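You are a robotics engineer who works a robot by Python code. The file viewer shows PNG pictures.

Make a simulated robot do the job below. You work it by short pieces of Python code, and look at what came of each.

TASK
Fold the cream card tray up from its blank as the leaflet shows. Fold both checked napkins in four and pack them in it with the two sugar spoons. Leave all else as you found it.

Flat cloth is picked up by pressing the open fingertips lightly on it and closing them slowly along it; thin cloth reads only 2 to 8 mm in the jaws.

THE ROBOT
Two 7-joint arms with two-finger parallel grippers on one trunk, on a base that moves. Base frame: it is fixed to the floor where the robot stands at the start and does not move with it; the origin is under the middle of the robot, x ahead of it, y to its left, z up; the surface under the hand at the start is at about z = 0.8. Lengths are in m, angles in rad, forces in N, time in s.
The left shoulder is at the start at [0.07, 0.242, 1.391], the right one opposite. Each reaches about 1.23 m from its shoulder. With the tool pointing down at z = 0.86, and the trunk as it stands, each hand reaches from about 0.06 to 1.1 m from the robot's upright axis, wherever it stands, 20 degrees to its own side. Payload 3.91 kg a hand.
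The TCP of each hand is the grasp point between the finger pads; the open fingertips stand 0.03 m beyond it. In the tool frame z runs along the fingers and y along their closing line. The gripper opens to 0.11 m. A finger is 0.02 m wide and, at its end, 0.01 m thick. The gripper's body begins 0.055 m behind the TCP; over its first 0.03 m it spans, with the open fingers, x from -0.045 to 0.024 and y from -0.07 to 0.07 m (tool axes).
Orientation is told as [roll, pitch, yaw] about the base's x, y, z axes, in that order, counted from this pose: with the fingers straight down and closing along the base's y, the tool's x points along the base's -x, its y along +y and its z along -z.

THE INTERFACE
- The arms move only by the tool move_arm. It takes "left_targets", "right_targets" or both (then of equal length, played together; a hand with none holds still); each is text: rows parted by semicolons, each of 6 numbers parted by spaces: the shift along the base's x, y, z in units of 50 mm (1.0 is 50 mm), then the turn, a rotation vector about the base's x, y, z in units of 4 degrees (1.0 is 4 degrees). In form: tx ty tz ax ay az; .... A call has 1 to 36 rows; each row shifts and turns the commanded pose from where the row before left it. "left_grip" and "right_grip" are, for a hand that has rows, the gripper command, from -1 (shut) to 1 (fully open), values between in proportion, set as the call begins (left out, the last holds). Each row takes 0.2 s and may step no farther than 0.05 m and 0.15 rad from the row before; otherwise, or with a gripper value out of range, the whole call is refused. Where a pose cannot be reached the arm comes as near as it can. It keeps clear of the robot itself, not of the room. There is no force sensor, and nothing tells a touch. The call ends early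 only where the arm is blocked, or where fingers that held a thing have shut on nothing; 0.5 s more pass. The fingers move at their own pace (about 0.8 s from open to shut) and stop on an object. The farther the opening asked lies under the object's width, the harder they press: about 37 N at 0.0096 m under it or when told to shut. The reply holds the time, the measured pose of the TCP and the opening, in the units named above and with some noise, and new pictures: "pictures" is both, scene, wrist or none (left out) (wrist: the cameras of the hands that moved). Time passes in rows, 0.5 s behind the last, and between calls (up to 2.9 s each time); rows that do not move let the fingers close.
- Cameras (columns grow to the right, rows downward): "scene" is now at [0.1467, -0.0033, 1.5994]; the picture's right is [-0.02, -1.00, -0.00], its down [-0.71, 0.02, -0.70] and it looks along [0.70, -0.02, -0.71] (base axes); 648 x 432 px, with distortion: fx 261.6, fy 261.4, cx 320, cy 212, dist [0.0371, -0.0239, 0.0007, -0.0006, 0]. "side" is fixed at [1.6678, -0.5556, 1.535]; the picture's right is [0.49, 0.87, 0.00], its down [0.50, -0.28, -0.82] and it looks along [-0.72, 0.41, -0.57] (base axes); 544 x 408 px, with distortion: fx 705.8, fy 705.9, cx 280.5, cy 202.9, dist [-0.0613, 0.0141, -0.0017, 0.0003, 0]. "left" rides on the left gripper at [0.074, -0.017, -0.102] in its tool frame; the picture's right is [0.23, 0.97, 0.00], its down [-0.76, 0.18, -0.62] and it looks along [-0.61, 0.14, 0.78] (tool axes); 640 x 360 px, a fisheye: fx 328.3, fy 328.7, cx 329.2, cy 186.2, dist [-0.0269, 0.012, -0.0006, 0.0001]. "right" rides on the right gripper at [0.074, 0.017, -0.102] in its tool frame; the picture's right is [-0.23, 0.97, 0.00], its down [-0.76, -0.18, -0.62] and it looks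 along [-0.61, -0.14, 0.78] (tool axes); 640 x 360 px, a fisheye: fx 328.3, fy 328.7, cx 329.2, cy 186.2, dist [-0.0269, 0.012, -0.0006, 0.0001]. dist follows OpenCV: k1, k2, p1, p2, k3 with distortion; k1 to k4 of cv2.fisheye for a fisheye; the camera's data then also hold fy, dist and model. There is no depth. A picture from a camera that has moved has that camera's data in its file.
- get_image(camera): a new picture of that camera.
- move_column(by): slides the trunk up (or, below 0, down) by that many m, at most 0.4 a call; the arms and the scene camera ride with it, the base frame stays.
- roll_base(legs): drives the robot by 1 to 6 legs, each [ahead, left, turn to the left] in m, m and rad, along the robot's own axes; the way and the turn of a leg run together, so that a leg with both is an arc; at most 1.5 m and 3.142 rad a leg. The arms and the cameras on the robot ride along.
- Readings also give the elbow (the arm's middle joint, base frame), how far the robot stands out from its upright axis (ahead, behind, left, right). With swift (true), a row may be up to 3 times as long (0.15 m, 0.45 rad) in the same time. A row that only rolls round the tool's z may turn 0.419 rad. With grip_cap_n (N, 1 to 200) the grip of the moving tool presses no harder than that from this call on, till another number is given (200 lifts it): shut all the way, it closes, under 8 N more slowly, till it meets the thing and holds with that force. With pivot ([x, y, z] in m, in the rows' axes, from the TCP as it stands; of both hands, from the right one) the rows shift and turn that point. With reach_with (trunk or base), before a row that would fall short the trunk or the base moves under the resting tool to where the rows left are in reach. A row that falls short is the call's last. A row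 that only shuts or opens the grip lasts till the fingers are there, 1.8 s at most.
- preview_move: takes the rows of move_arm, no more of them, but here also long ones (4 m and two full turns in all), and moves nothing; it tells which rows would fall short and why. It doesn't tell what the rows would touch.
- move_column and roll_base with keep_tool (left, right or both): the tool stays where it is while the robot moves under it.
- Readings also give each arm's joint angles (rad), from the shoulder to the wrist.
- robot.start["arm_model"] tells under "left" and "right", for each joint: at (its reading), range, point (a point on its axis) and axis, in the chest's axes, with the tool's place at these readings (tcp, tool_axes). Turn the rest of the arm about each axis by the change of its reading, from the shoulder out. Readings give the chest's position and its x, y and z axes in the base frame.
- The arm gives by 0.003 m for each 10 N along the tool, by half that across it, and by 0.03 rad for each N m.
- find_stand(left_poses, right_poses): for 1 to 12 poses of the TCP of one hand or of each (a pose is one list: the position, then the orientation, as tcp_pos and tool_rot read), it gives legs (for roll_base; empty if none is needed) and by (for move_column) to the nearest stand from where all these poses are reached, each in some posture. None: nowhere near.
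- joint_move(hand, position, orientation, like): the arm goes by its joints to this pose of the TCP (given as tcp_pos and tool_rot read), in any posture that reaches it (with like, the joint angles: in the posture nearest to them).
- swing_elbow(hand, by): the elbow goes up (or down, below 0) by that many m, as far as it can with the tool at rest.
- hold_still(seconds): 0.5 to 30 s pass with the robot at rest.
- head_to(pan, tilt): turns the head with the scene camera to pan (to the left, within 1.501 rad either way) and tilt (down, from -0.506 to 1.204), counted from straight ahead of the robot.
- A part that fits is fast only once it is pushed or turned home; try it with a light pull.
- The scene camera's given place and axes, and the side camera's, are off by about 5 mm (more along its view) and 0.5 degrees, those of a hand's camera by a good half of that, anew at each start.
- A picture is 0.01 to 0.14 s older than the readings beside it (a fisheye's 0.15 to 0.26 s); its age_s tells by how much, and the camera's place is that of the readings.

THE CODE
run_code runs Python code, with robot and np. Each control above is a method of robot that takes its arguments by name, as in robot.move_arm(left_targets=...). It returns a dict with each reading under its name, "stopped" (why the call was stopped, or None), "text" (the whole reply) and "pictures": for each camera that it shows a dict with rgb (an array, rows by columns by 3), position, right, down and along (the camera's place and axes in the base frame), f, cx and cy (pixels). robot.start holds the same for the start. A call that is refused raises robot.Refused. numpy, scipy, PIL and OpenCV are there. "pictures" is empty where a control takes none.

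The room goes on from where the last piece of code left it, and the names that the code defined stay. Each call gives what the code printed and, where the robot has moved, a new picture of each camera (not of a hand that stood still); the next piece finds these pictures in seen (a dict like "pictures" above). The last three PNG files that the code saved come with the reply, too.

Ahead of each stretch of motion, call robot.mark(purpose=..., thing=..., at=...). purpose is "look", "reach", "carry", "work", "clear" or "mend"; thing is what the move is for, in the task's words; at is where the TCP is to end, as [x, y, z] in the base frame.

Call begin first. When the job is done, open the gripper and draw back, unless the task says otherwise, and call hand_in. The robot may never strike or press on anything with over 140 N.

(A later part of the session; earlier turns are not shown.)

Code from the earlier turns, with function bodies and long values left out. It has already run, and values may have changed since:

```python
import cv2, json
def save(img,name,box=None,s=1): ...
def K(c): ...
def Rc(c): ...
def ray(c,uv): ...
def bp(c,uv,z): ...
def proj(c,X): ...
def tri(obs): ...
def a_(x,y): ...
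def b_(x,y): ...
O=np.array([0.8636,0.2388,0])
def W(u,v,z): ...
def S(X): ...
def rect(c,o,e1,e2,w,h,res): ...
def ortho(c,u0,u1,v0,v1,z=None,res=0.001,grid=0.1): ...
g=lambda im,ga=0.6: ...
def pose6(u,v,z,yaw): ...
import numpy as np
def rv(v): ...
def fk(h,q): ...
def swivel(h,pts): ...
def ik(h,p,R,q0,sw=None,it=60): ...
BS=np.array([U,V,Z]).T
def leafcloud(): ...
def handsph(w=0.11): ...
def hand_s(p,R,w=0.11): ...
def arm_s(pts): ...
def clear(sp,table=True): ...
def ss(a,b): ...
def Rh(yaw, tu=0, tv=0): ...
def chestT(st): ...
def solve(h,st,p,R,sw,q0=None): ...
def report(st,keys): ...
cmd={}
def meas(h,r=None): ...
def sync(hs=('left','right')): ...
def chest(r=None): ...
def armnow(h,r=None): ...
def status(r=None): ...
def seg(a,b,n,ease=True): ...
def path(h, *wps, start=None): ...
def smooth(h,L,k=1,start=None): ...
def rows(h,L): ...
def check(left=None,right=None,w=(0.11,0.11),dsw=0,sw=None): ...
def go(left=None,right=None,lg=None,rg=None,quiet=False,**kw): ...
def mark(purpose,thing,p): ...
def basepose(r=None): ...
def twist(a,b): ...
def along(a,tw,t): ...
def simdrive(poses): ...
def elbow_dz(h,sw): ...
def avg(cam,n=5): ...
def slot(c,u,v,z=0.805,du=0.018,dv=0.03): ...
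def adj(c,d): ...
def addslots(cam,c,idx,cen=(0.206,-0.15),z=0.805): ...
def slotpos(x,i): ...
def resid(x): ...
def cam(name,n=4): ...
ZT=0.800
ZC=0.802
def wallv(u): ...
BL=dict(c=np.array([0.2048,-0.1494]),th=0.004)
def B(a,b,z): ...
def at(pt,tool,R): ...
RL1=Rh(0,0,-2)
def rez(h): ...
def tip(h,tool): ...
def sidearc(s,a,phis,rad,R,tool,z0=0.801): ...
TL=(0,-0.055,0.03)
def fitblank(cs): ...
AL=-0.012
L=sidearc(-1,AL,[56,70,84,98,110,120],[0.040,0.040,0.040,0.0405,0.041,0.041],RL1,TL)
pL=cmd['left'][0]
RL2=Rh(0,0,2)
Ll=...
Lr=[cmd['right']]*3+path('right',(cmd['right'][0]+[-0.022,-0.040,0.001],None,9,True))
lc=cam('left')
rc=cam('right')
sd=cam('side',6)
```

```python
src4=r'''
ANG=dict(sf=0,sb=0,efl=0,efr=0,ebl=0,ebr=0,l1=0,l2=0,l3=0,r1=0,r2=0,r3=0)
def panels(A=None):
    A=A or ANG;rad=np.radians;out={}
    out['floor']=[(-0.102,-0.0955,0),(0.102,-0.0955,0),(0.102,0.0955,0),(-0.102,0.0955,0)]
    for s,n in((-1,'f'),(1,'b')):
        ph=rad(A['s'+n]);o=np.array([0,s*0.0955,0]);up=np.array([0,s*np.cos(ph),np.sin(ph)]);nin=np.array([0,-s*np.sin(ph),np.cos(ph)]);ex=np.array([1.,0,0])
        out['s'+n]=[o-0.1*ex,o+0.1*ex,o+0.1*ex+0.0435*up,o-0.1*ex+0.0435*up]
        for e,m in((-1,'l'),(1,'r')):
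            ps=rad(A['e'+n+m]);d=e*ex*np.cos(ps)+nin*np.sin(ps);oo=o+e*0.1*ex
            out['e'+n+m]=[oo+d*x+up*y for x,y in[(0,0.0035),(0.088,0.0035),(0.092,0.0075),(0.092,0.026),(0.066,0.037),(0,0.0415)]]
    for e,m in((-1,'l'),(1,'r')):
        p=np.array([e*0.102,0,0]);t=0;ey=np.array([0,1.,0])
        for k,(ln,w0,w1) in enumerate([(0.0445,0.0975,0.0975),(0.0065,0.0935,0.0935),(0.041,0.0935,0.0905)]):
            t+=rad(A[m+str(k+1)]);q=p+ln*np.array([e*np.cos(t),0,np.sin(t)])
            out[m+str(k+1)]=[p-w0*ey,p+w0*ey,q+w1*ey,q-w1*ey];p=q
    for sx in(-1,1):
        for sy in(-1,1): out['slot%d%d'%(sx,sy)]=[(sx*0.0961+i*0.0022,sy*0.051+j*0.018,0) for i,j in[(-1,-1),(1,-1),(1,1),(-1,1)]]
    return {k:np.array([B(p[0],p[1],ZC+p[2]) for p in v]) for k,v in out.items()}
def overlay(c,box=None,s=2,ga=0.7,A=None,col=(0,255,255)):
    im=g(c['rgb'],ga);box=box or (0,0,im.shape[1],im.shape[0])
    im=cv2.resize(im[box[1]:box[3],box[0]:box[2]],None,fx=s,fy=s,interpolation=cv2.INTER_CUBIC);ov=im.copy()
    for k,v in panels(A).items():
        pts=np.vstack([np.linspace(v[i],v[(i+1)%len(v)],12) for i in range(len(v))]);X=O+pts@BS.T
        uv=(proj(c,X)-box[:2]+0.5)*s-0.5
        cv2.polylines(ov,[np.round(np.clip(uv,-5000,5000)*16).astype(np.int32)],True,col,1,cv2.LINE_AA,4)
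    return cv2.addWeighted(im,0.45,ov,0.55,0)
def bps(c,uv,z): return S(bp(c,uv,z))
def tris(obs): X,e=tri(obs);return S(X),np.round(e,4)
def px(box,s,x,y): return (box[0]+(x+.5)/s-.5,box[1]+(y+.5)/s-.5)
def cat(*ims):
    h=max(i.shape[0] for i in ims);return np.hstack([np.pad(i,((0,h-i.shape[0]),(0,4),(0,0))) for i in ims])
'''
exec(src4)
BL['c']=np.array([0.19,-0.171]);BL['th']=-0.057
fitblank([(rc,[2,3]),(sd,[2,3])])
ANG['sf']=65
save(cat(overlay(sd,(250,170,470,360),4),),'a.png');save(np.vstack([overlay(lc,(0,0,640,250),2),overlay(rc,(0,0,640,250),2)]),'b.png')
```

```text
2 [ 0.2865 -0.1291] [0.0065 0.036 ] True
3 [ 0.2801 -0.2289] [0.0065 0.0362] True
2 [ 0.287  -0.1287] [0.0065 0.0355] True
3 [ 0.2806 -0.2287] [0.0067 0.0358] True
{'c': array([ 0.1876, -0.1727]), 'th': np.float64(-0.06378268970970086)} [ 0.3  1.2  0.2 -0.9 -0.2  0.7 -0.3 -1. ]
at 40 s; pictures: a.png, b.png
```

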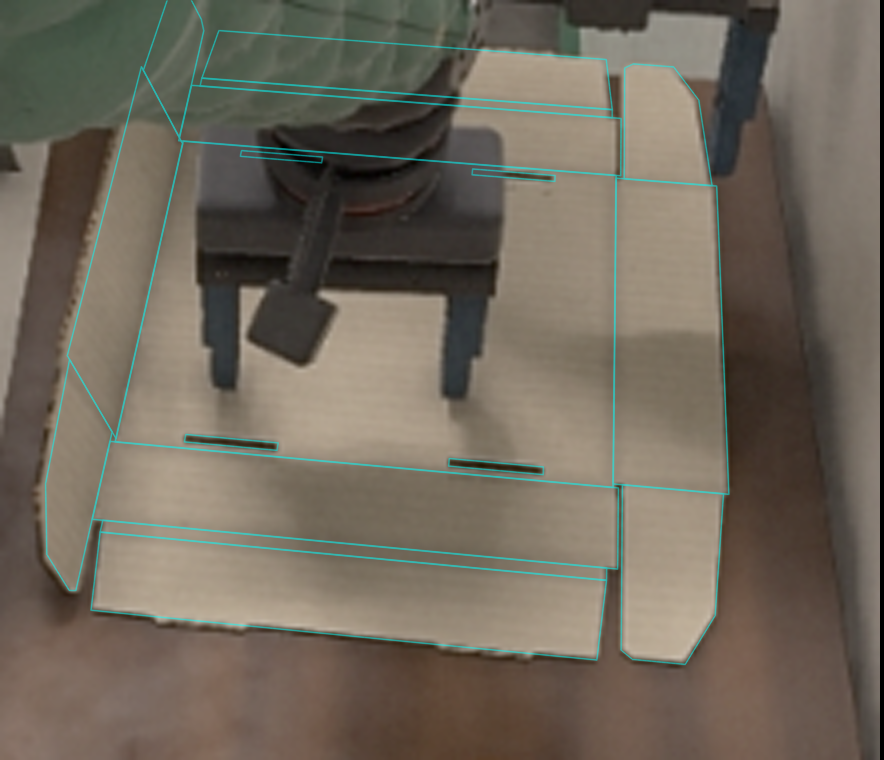

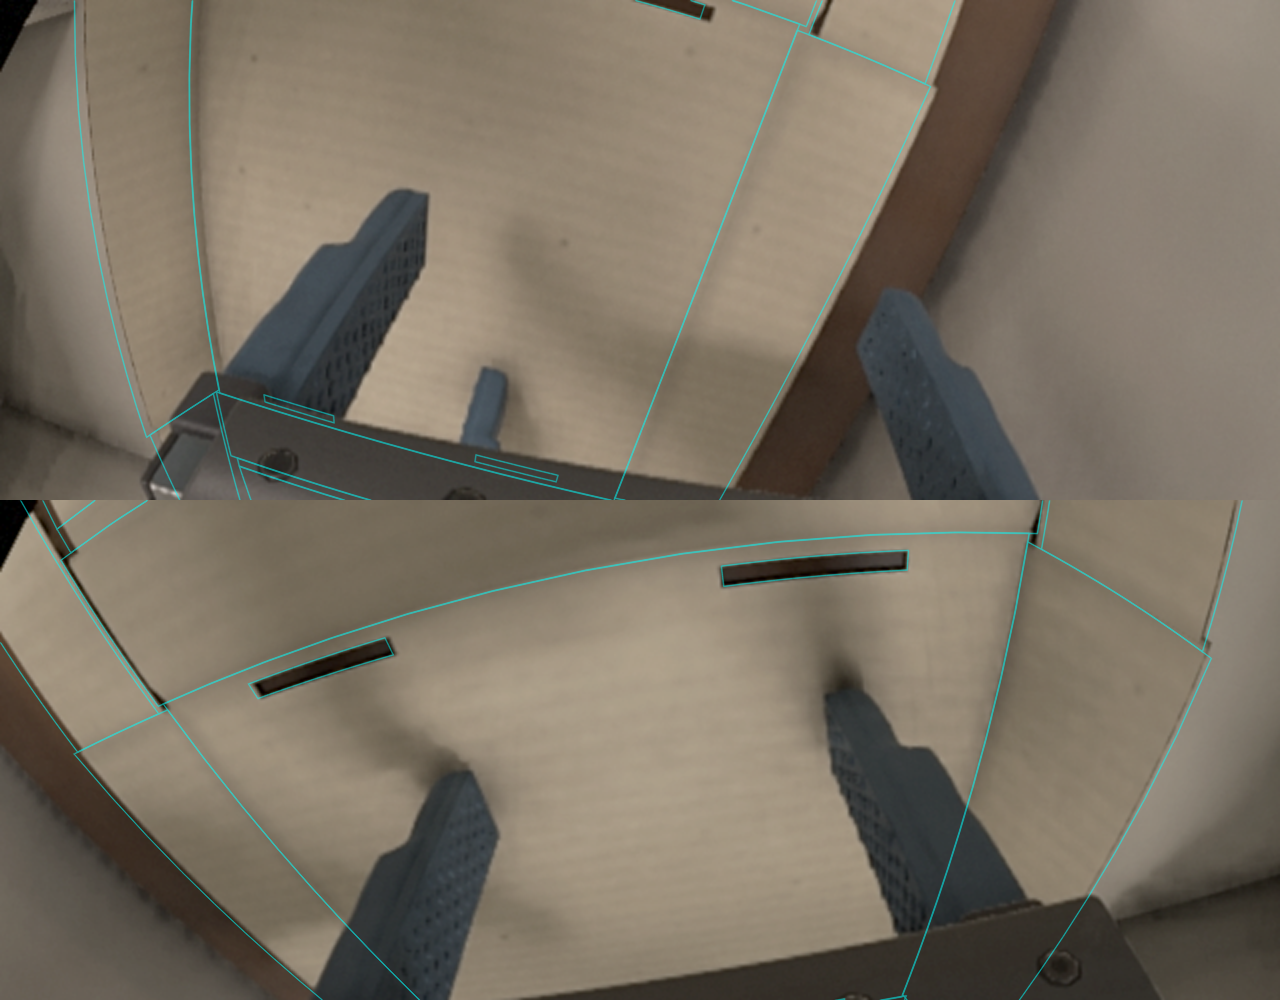

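```python
BL['c']=np.array([0.1876,-0.1708]);BL['th']=-0.060
thd=np.degrees(BL['th']);RL2=Rh(thd,0,2.3);TB=(0,0.055,0.03);AL=-0.016
p0=at(B(AL,0.139+0.005,ZT+0.012),TB,RL2);p1=at(B(AL,0.139+0.004,ZT-0.0012),TB,RL2);p2=at(B(AL,0.139-0.005,ZT-0.003),TB,RL2)
Ll=path('left',(p0,RL2,4,True),(p1,RL2,3),(p2,RL2,3))
Lr=path('right',(cmd['right'][0]+[0,0.004,-0.001],None,3))
check(Ll,Lr,w=(0.11,0.08))
mark('work','cream card tray side wall',p2)
go(Ll,Lr)
print(tip('left',TB),B(AL,0.139,0))
lc=cam('left',2);save(g(ortho(lc,0.12,0.27,-0.1,0.0,z=ZC,res=0.00025,grid=0.01),0.7),'a.png')
```

```text
l arm w/l/t [0.043 0.142 0.195] hand [ 0.005  0.183 -0.004] ikerr 0.0000 jmargin 0.50 (j3)
r arm w/l/t [0.152 0.07  0.186] hand [ 0.115  0.127 -0.003] ikerr 0.0000 jmargin 0.55 (j3)
hand-hand 0.038
l [ 0.1776 -0.0873  0.8316] err mm [1.2 2.4 2.4] deg [ 0.8  0.1 -0.2] w 0.1100 sw 109 armclr [0.061 0.142 0.204] q [ 1.29  0.29 -2.06  1.28  1.46 -0.96 -0.55]
r [ 0.2479 -0.1885  0.8347] err mm [ 1.  -0.4  7.1] deg [-0.1 -0.1 -0.1] w 0.0796 sw 105 armclr [0.158 0.073 0.199] q [ 1.24  0.51 -2.02  1.6   1.31 -0.74 -0.38]
[ 0.181  -0.0332  0.8002] [ 0.18   -0.0311  0.    ]
at 43 s; pictures: scene, left, side, a.png
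```

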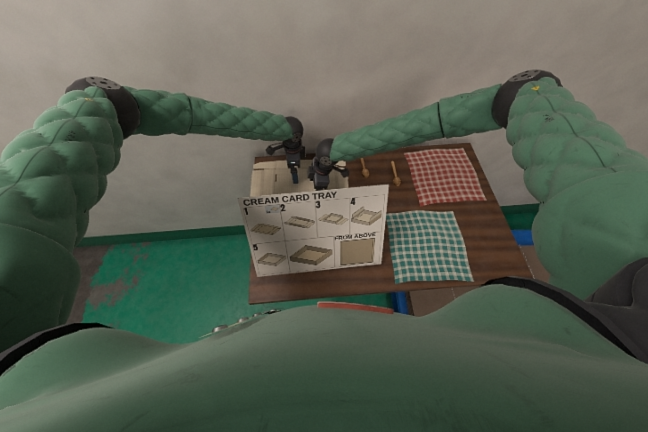

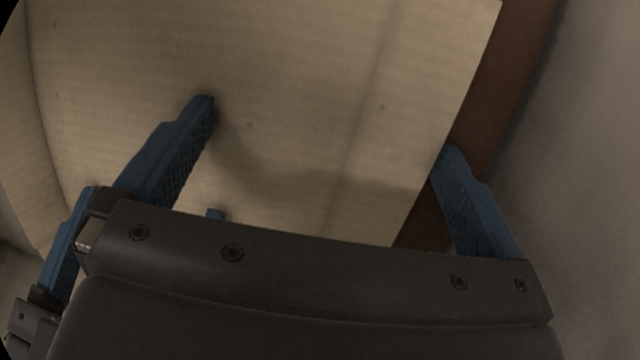

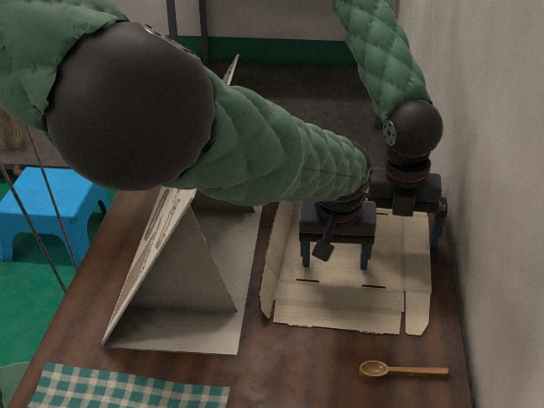

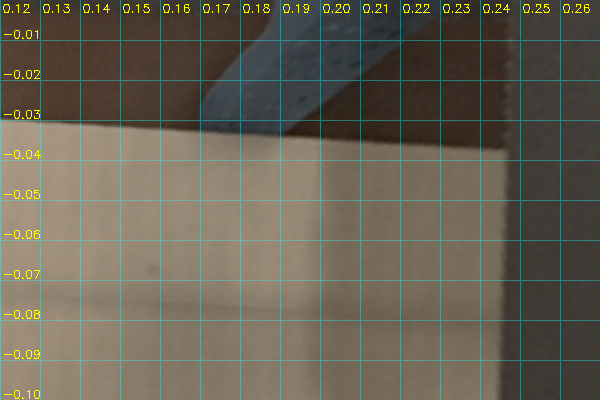

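```python
BL['c']=np.array([0.1876,-0.1729])
L=path('left',(at(B(AL,0.139-0.006,ZT-0.003),TB,RL2),RL2,1))
L+=[L[-1]]+sidearc(1,AL,[5,15,29,45],[0.037,0.0365,0.0365,0.0365],RL2,TB,z0=0.799)
mark('work','cream card tray side wall',L[-1][0])
go(L)
print(tip('left',TB))
```

```text
l [ 0.1746 -0.0997  0.8591] err mm [-1.   4.8  2.1] deg [0.9 0.2 0.5] w 0.1100 sw 110 armclr [0.073 0.153 0.23 ] q [ 1.34  0.32 -2.08  1.37  1.45 -0.98 -0.48]
r [ 0.2468 -0.1895  0.8347] err mm [-0.1 -1.4  7.1] deg [-0.1  0.   0.3] w 0.0796 sw 105 armclr [0.159 0.073 0.199] q [ 1.24  0.52 -2.02  1.6   1.31 -0.74 -0.38]
[ 0.1773 -0.0455  0.8278]
at 44 s; pictures: scene, left, side
```

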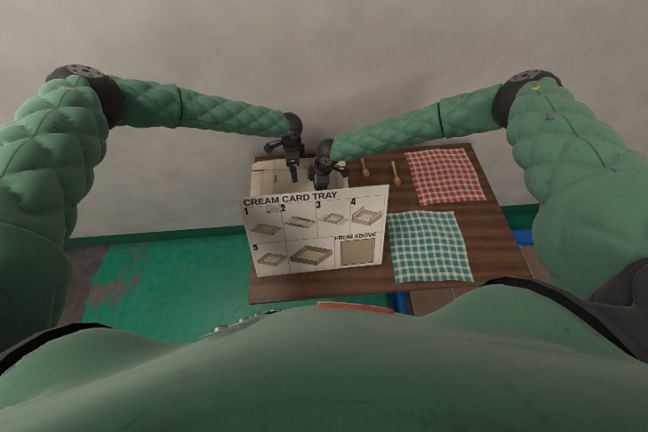

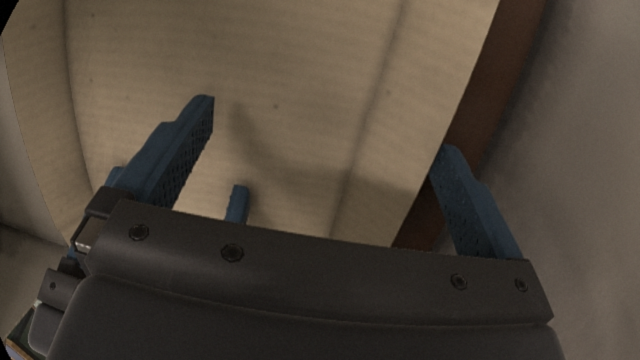

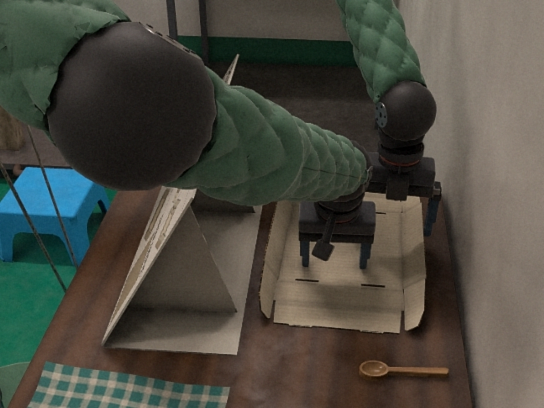

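```python
BL['c']=np.array([0.1872,-0.1745])
L=sidearc(1,AL,[58,72,86,100,114,128,140,149,153,153],[0.038,0.039,0.039,0.039,0.039,0.039,0.039,0.039,0.039,0.039],RL2,TB,z0=0.801)
mark('work','cream card tray side wall',L[-1][0])
go(L)
print(tip('left',TB))
sd=cam('side',2);lc=cam('left',1);ANG['sb']=153
i1=overlay(sd,(250,170,470,360),3)
L=sidearc(1,AL,[140,120,102,92],[0.039,0.040,0.044,0.054],RL2,TB,z0=0.801)
L+=path('left',(L[-1][0]+[-0.01,-0.02,0.012],None,2),start=L[-1])
mark('clear','cream card tray side wall',L[-1][0])
go(L)
sd=cam('side',4);rc=cam('right',3);fitblank([(rc,[2,3]),(sd,[2,3])]);ANG['sb']=90
save(cat(i1,overlay(sd,(250,170,470,360),3)),'a.png');save(overlay(rc,(0,0,640,250),2),'b.png')
```

```text
l [ 0.1728 -0.1663  0.851 ] err mm [1.3 0.3 0.1] deg [-0.2  0.  -0.1] w 0.1100 sw 109 armclr [0.131 0.116 0.223] q [ 1.33  0.36 -2.1   1.51  1.38 -0.96 -0.36]
r [ 0.2467 -0.1892  0.8347] err mm [-0.2 -1.1  7.1] deg [-0.1  0.1  0.3] w 0.0796 sw 105 armclr [0.16  0.072 0.199] q [ 1.23  0.51 -2.02  1.59  1.31 -0.74 -0.39]
[ 0.1762 -0.1128  0.8186]
l [ 0.1643 -0.1533  0.8999] err mm [0.8 0.4 0.8] deg [-0.1  0.  -0.1] w 0.1100 sw 109 armclr [0.119 0.146 0.271] q [ 1.39  0.39 -2.08  1.56  1.41 -1.   -0.38]
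r [ 0.2466 -0.1891  0.8347] err mm [-0.3 -0.9  7.1] deg [-0.1  0.   0.2] w 0.0796 sw 105 armclr [0.16  0.072 0.199] q [ 1.23  0.51 -2.02  1.59  1.31 -0.74 -0.39]
2 [ 0.2843 -0.1295] [0.006 0.036] True
3 [ 0.2794 -0.2294] [0.006  0.0362] True
2 [ 0.2847 -0.1281] [0.0057 0.0362] True
3 [ 0.2799 -0.2293] [0.0063 0.0355] True
{'c': array([ 0.1861, -0.1745]), 'th': np.float64(-0.04827806735896522)} [ 0.2  1.4  0.2 -0.6 -0.1 -0.  -0.3 -0.7]
at 48 s; pictures: scene, left, side, a.png, b.png
```

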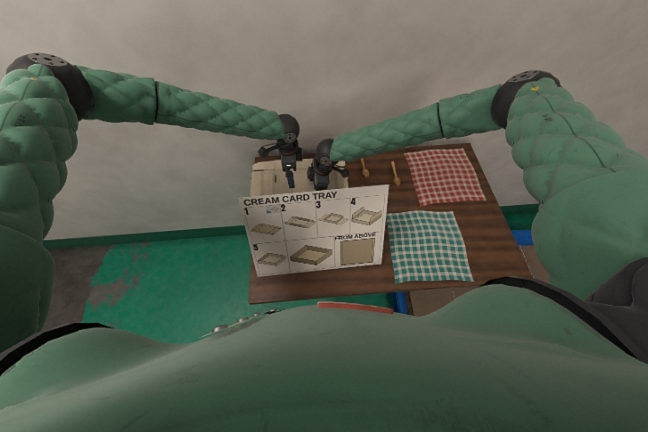

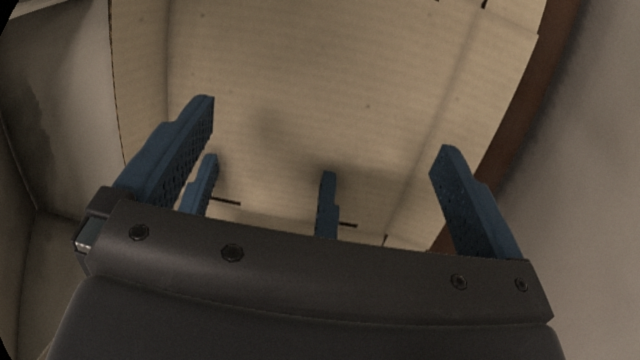

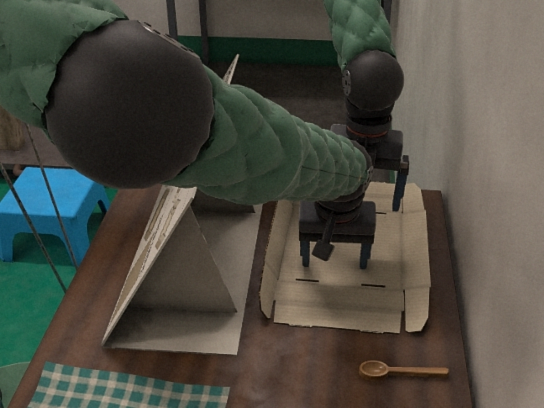

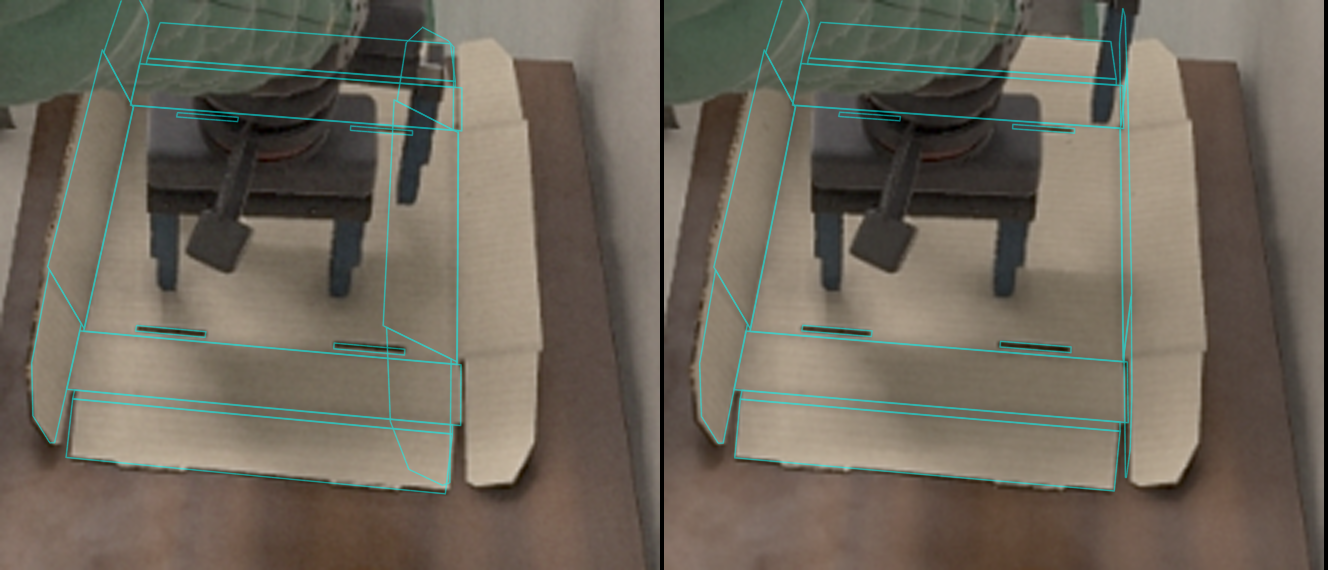

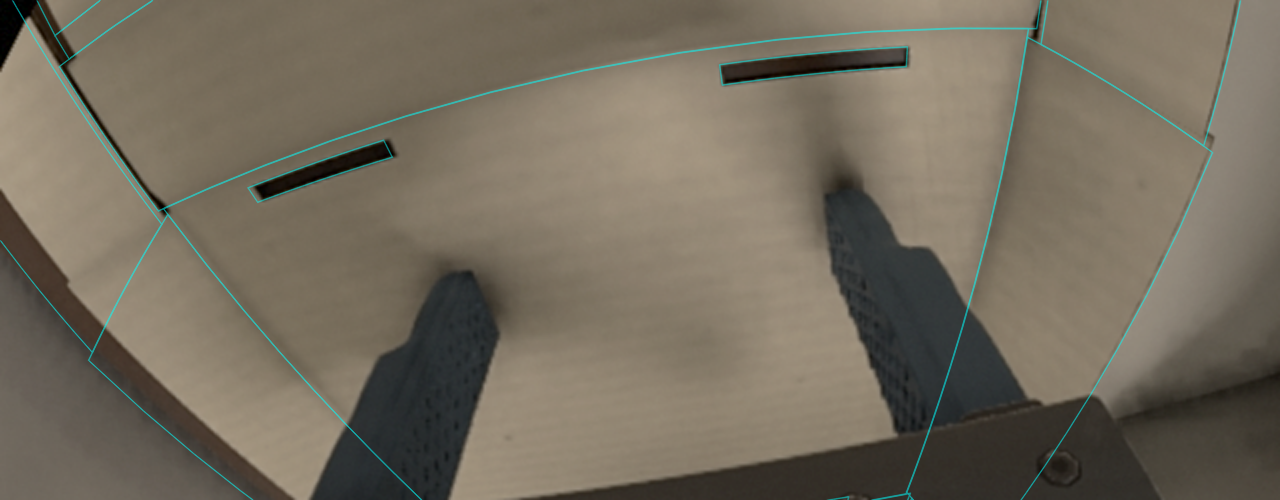

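```python
lc=cam('left',3)
ANG['sb']=24
save(cat(overlay(sd,(380,170,470,360),4),overlay(lc,(340,0,640,260),3)),'a.png')
```

```text
at 48 s; pictures: a.png
```

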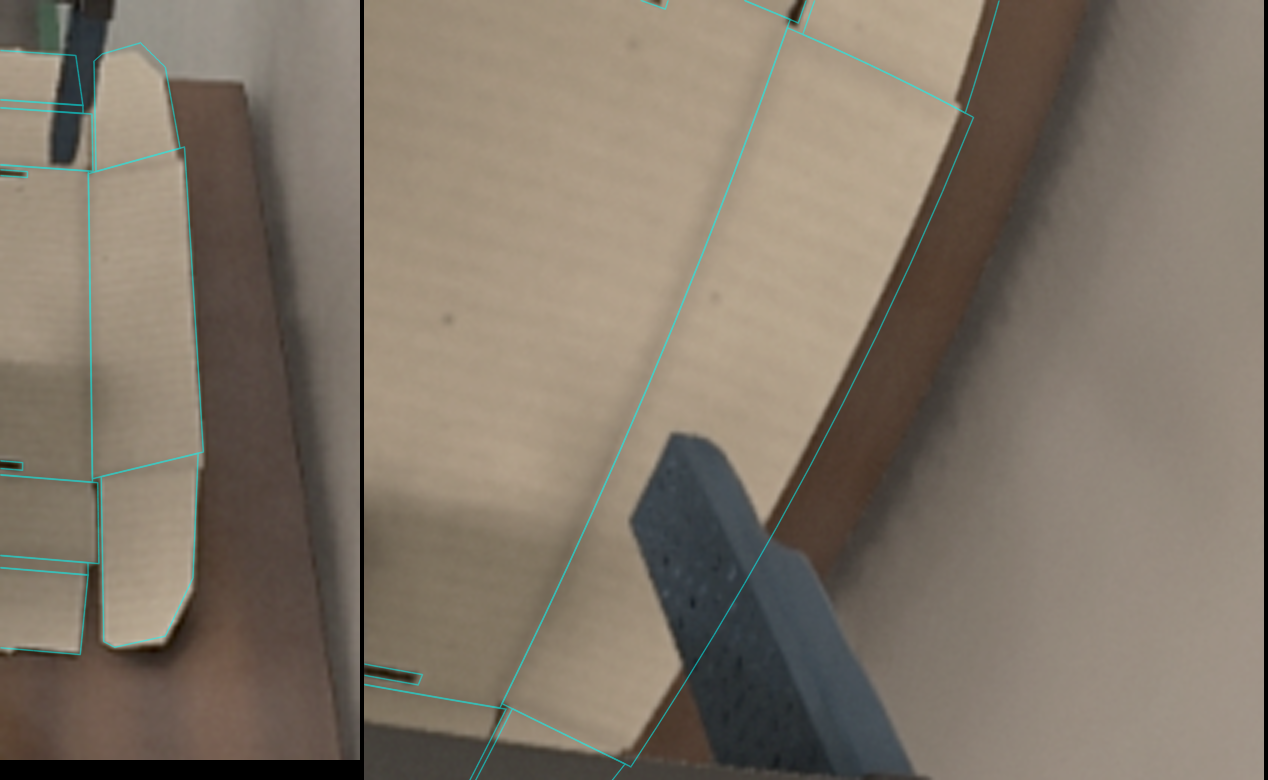

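```python
thd=np.degrees(BL['th']);RL2=Rh(thd,0,2.0)
def sp(s,b,z,R,T,a=None): return (at(B(AL if a is None else a,s*b,z),T,R),R)
L=smooth('left',path('left',(sp(1,0.139,0.845,RL2,TB)[0],RL2,4),(sp(1,0.144,0.822,RL2,TB)[0],RL2,2),(sp(1,0.143,0.803,RL2,TB)[0],RL2,2)))
L+=[sp(1,b,z,RL2,TB) for b,z in[(0.137,0.802),(0.1315,0.802),(0.1275,0.810),(0.1215,0.819),(0.114,0.827),(0.106,0.832)]]
L+=sidearc(1,AL,[90,106,122,136,147,154,155],0.034,RL2,TB,z0=0.801)
check(L,None,w=(0.11,0.08))
mark('mend','cream card tray side wall',L[-1][0])
go(L)
print(tip('left',TB))
sd=cam('side',2);ANG['sb']=155
save(overlay(sd,(250,170,470,360),3),'a.png')
```

```text
l arm w/l/t [0.049 0.116 0.199] hand [0.01  0.118 0.001] ikerr 0.0001 jmargin 0.47 (j3)
r arm w/l/t [0.152 0.07  0.186] hand [ 0.115  0.129 -0.003] ikerr 0.0000 jmargin 0.55 (j3)
hand-hand 0.007
l [ 0.1719 -0.1587  0.8535] err mm [1.3 4.2 6.2] deg [ 1.7 -0.2  0.1] w 0.1100 sw 110 armclr [0.131 0.117 0.225] q [ 1.34  0.36 -2.11  1.52  1.34 -0.95 -0.33]
r [ 0.2465 -0.189   0.8347] err mm [-0.4 -0.8  7.1] deg [-0.1  0.1  0.3] w 0.0796 sw 105 armclr [0.159 0.072 0.199] q [ 1.23  0.51 -2.02  1.59  1.31 -0.74 -0.39]
[ 0.1745 -0.104   0.8232]
at 53 s; pictures: scene, left, side, a.png
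```

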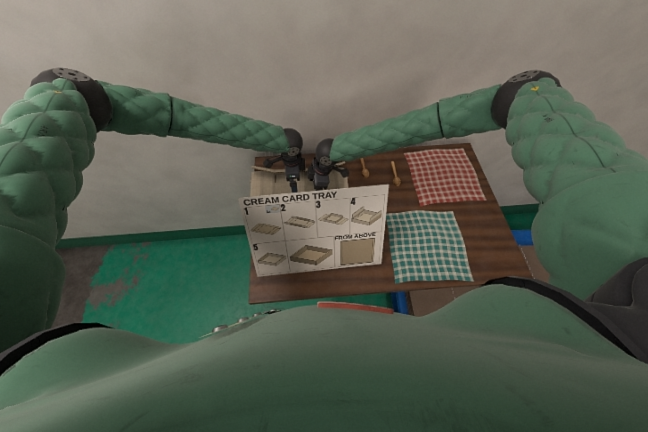

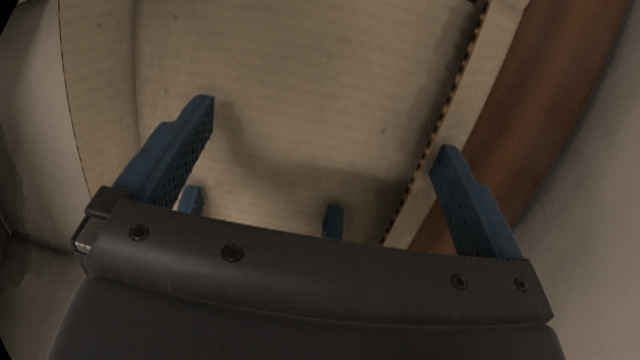

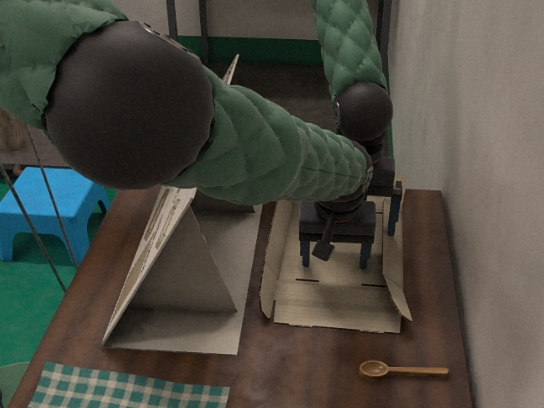

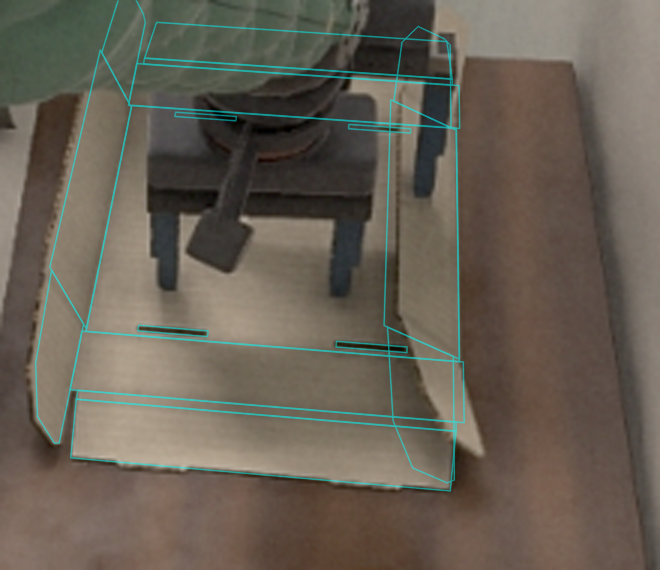

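```python
sd135=cam('side',3);lc135=cam('left',2);rc135=cam('right',2)
L=sidearc(1,AL,[138,118,98,84,80],[0.034,0.034,0.036,0.044,0.056],RL2,TB,z0=0.801)
L+=path('left',(L[-1][0]+[-0.012,-0.02,0.006],None,2),start=L[-1])
mark('clear','cream card tray side wall',L[-1][0])
go(L)
sd=cam('side',4);rc=cam('right',3);lc=cam('left',3);fitblank([(rc,[2,3]),(sd,[2,3])])
A=dict(ANG,sb=135,ebr=-20,ebl=-20);ANG['sb']=80
save(cat(overlay(sd135,(350,170,470,360),4,A=A),overlay(sd,(350,170,470,360),4)),'a.png');save(np.vstack([overlay(rc135,(0,0,640,250),2,A=A),overlay(lc,(0,0,640,250),2)]),'b.png')
```

```text
l [ 0.1614 -0.1424  0.8947] err mm [0.9 0.  0.7] deg [-0.1 -0.1 -0.3] w 0.1100 sw 110 armclr [0.111 0.15  0.266] q [ 1.39  0.39 -2.09  1.54  1.42 -0.99 -0.39]
r [ 0.2465 -0.189   0.8347] err mm [-0.4 -0.9  7.1] deg [-0.1  0.1  0.3] w 0.0796 sw 105 armclr [0.158 0.073 0.2  ] q [ 1.24  0.51 -2.02  1.59  1.31 -0.74 -0.39]
2 [ 0.2842 -0.1291] [0.006  0.0358] True
3 [ 0.2793 -0.2294] [0.006  0.0362] True
2 [ 0.2845 -0.1276] [0.0055 0.036 ] True
3 [ 0.2797 -0.2292] [0.0057 0.0355] True
{'c': array([ 0.1859, -0.1743]), 'th': np.float64(-0.047455412103186274)} [ 0.2  1.2  0.2 -0.4 -0.1 -0.2 -0.2 -0.6]
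at 56 s; pictures: scene, left, side, a.png, b.png
```

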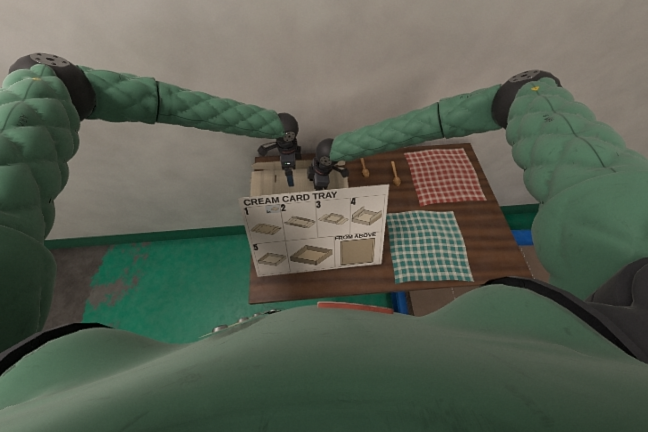

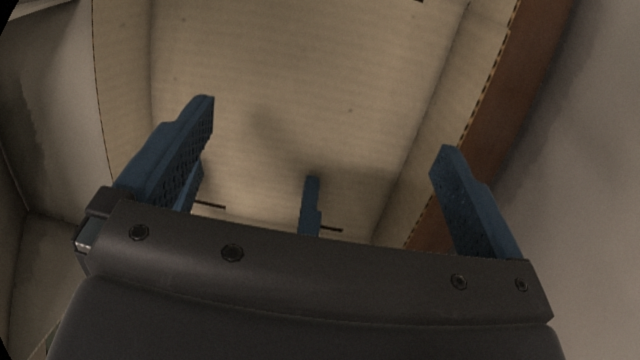

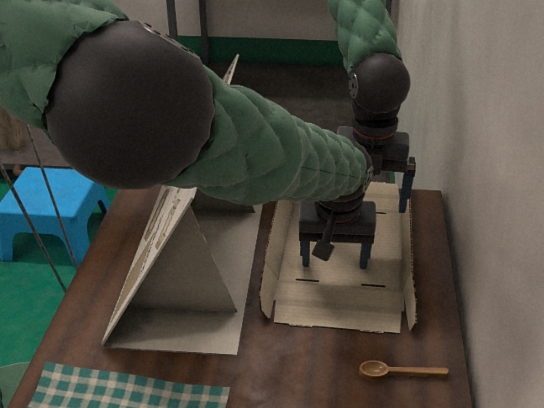

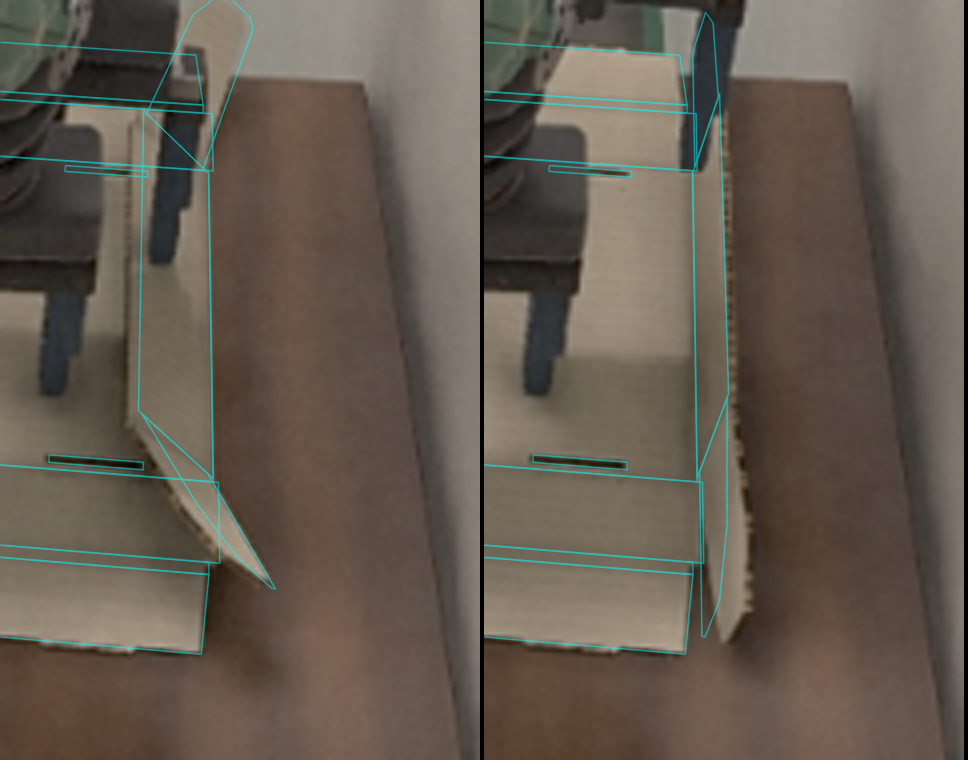

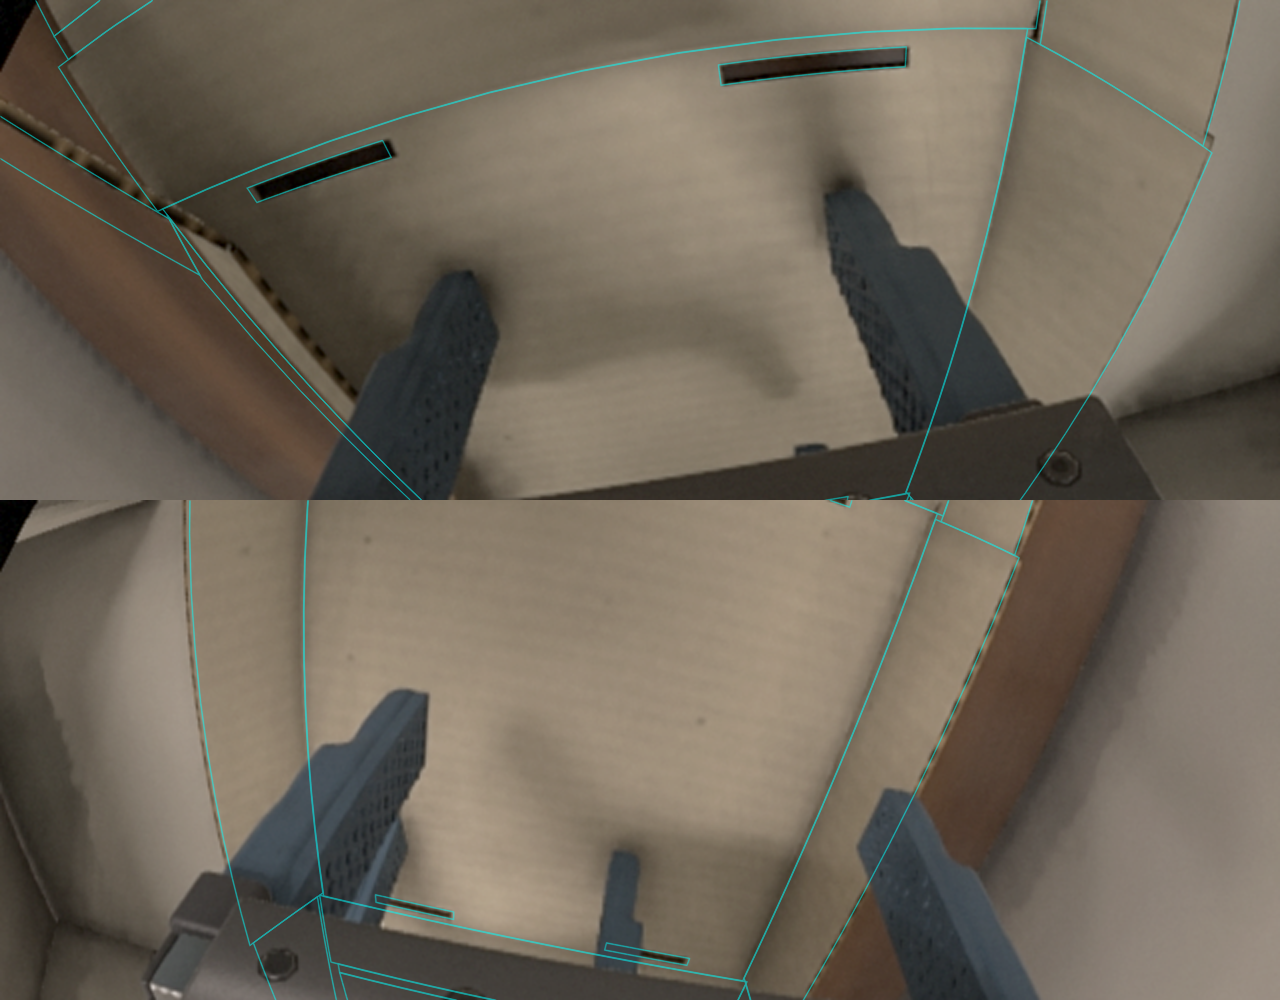

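```python
thd=np.degrees(BL['th']);RL1=Rh(thd,0,-1.0);AL=-0.022
L=smooth('left',path('left',(sp(-1,0.118,0.860,RL1,TL)[0],RL1,5),(sp(-1,0.123,0.835,RL1,TL)[0],RL1,2)))
L+=[sp(-1,0.114,0.833,RL1,TL)]+sidearc(-1,AL,[78,94,110,124,135,141,142],0.035,RL1,TL,z0=0.801)
Lr=[cmd['right']]
check(L,Lr,w=(0.11,0.06))
mark('work','cream card tray side wall',L[-1][0])
go(L,Lr,rg=0.056)
print(tip('left',TL))
sdx=cam('side',2);lcx=cam('left',1)
L=sidearc(-1,AL,[126,106,88,76],[0.035,0.035,0.038,0.048],RL1,TL,z0=0.801)
L+=path('left',(L[-1][0]+[-0.02,0.008,0.018],None,2),start=L[-1])
mark('clear','cream card tray side wall',L[-1][0])
go(L)
sd=cam('side',4);rc=cam('right',3);lc=cam('left',3);fitblank([(rc,[2,3]),(sd,[2,3])])
A=dict(ANG,sf=135,efr=-12,efl=-12);ANG.update(sf=76,sb=79,ebr=-4,ebl=-4)
save(cat(overlay(sdx,(250,170,350,360),4,A=A),overlay(sd,(250,170,450,360),4)),'a.png');save(overlay(rc,(0,0,640,250),2),'b.png')
```

```text
l arm w/l/t [0.123 0.063 0.219] hand [0.088 0.059 0.021] ikerr 0.0001 jmargin 0.41 (j3)
r arm w/l/t [0.152 0.07  0.186] hand [ 0.115  0.129 -0.003] ikerr 0.0000 jmargin 0.55 (j3)
hand-hand 0.008
l [ 0.1639 -0.189   0.8557] err mm [ 0.6 -2.3  2.2] deg [-1.3 -0.2 -0.3] w 0.1100 sw 110 armclr [0.159 0.1   0.228] q [ 1.35  0.39 -2.13  1.6   1.3  -0.94 -0.26]
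r [ 0.2468 -0.1866  0.8347] err mm [-0.1  1.5  7.1] deg [ 0.   0.1 -0.1] w 0.0560 sw 105 armclr [0.158 0.073 0.2  ] q [ 1.24  0.51 -2.02  1.59  1.32 -0.74 -0.39]
[ 0.1611 -0.2441  0.826 ]
l [ 0.1422 -0.2176  0.8969] err mm [0.7 0.2 0.4] deg [-0.2 -0.3 -0.2] w 0.1100 sw 111 armclr [0.19  0.088 0.268] q [ 1.41  0.46 -2.15  1.75  1.24 -0.96 -0.18]
r [ 0.2467 -0.1866  0.8347] err mm [-0.2  1.6  7.1] deg [ 0.   0.  -0.2] w 0.0560 sw 105 armclr [0.157 0.074 0.199] q [ 1.24  0.51 -2.02  1.59  1.31 -0.74 -0.38]
2 [ 0.2841 -0.1304] [0.0065 0.0362] True
3 [ 0.2785 -0.2291] [0.0065 0.0367] True
2 [ 0.2845 -0.1305] [0.0065 0.0367] True
3 [ 0.2791 -0.2291] [0.006  0.0362] True
{'c': array([ 0.1856, -0.1745]), 'th': np.float64(-0.05551261573425078)} [ 0.3  1.5  0.2 -1.6 -0.1  1.7 -0.4 -1.6]
at 61 s; pictures: scene, right, left, side, a.png, b.png
```

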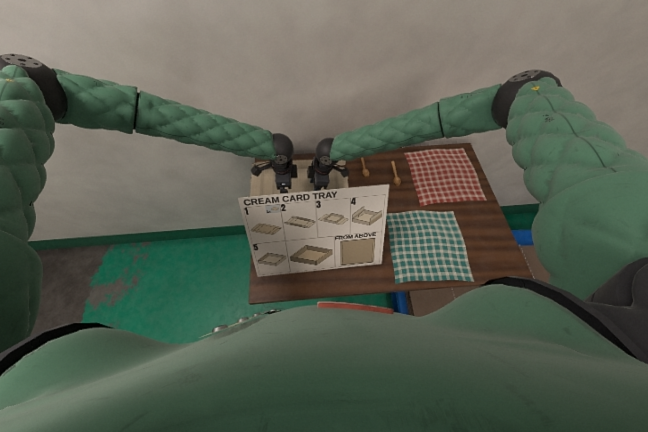

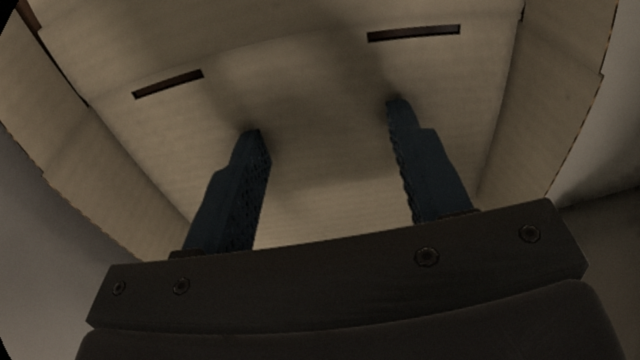

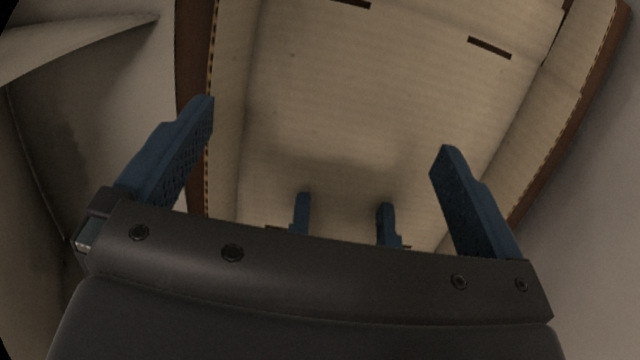

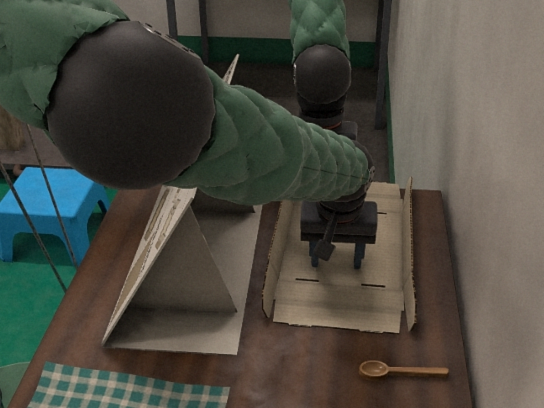

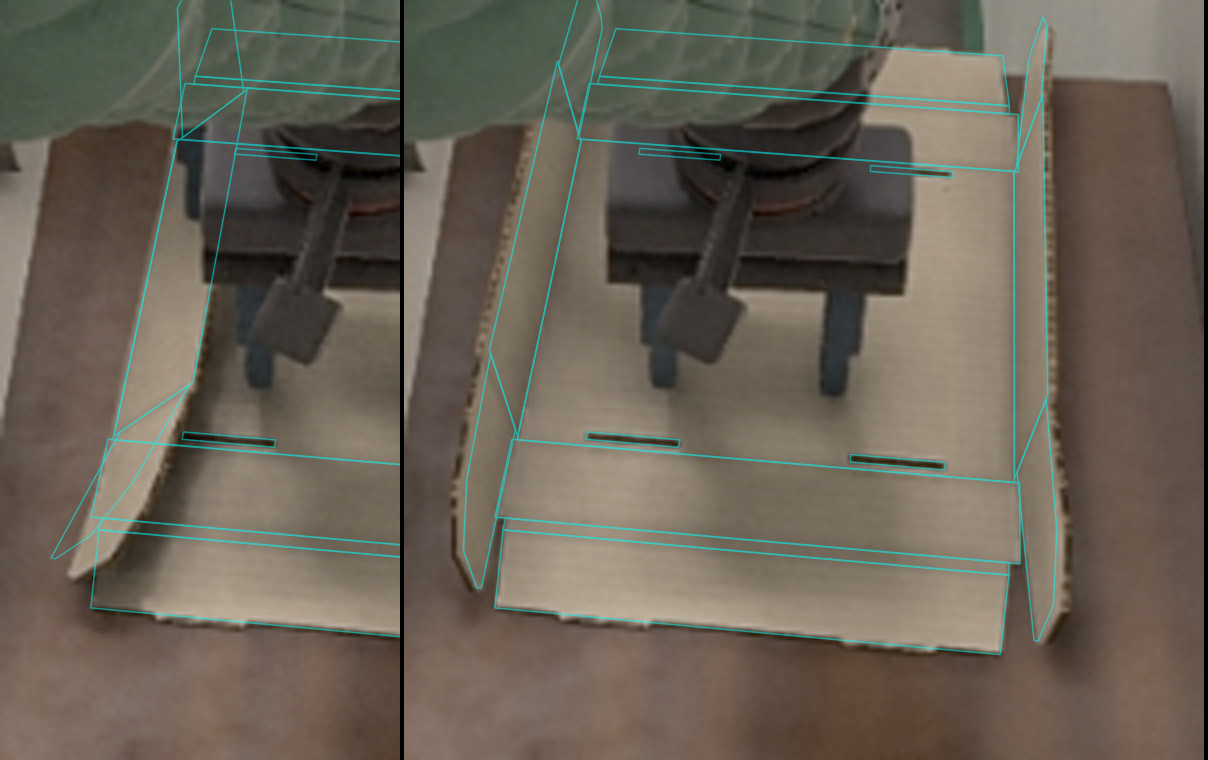

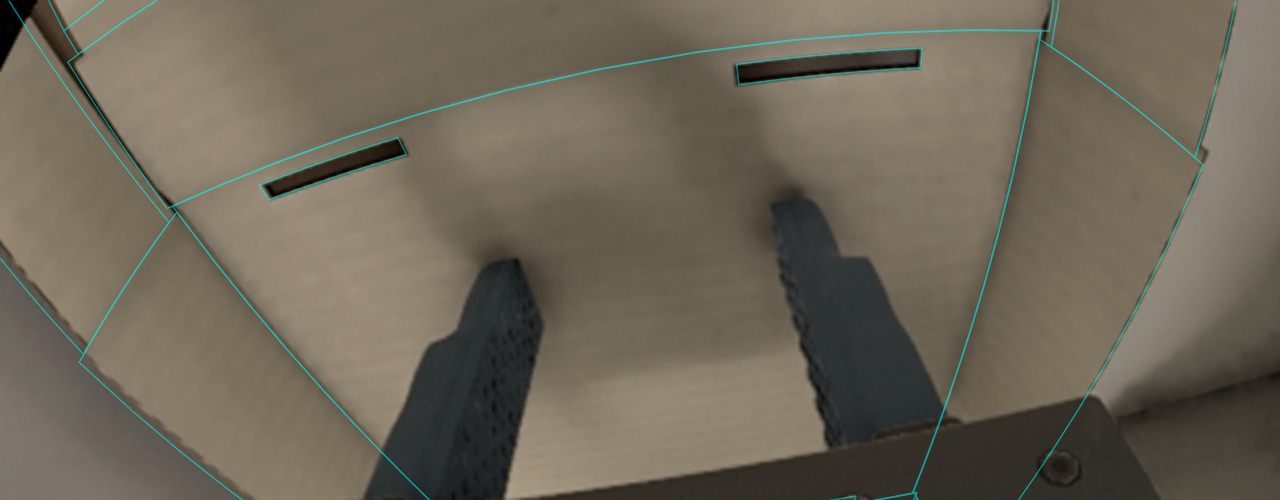

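```python
RL0=Rh(thd)
def hp(a,b,zt,R): return (B(a,b,zt)-R@np.array([0,0,0.03]),R)
def wp(a,b,zt,R,n): return (hp(a,b,zt,R)[0],R,n)
L=smooth('left',path('left',wp(-0.15,0.062,0.866,RL0,5),wp(-0.156,0.067,0.82,RL0,3)))
L+=smooth('left',path('left',wp(-0.156,0.03,0.818,RL0,3),wp(-0.145,0.003,0.818,RL0,2),wp(-0.11,0,0.818,RL0,2),wp(-0.072,0,0.818,RL0,4),start=L[-1]),start=L[-1])
check(L,None,w=(0.11,0.056))
mark('work','cream card tray ear',L[-1][0])
go(L)
sdx=cam('side',2);lcx=cam('left',2);scx=cam('scene',3)
A=dict(ANG,ebl=138)
save(overlay(lcx,(0,0,640,250),2,A=A),'b.png')
```

```text
l arm w/l/t [0.074 0.107 0.214] hand [0.029 0.084 0.017] ikerr 0.0001 jmargin 0.44 (j3)
r arm w/l/t [0.152 0.07  0.186] hand [ 0.115  0.129 -0.003] ikerr 0.0000 jmargin 0.55 (j3)
hand-hand 0.056
l [ 0.1141 -0.1697  0.8486] err mm [0.4 0.7 0.6] deg [-0.2 -0.1 -0.1] w 0.1100 sw 112 armclr [0.143 0.108 0.222] q [ 1.36  0.44 -2.15  1.58  1.31 -0.91 -0.34]
r [ 0.2467 -0.1866  0.8347] err mm [-0.2  1.6  7.1] deg [ 0.   0.1 -0.2] w 0.0560 sw 105 armclr [0.157 0.074 0.2  ] q [ 1.24  0.51 -2.02  1.59  1.31 -0.74 -0.38]
at 65 s; pictures: scene, left, side, b.png
```

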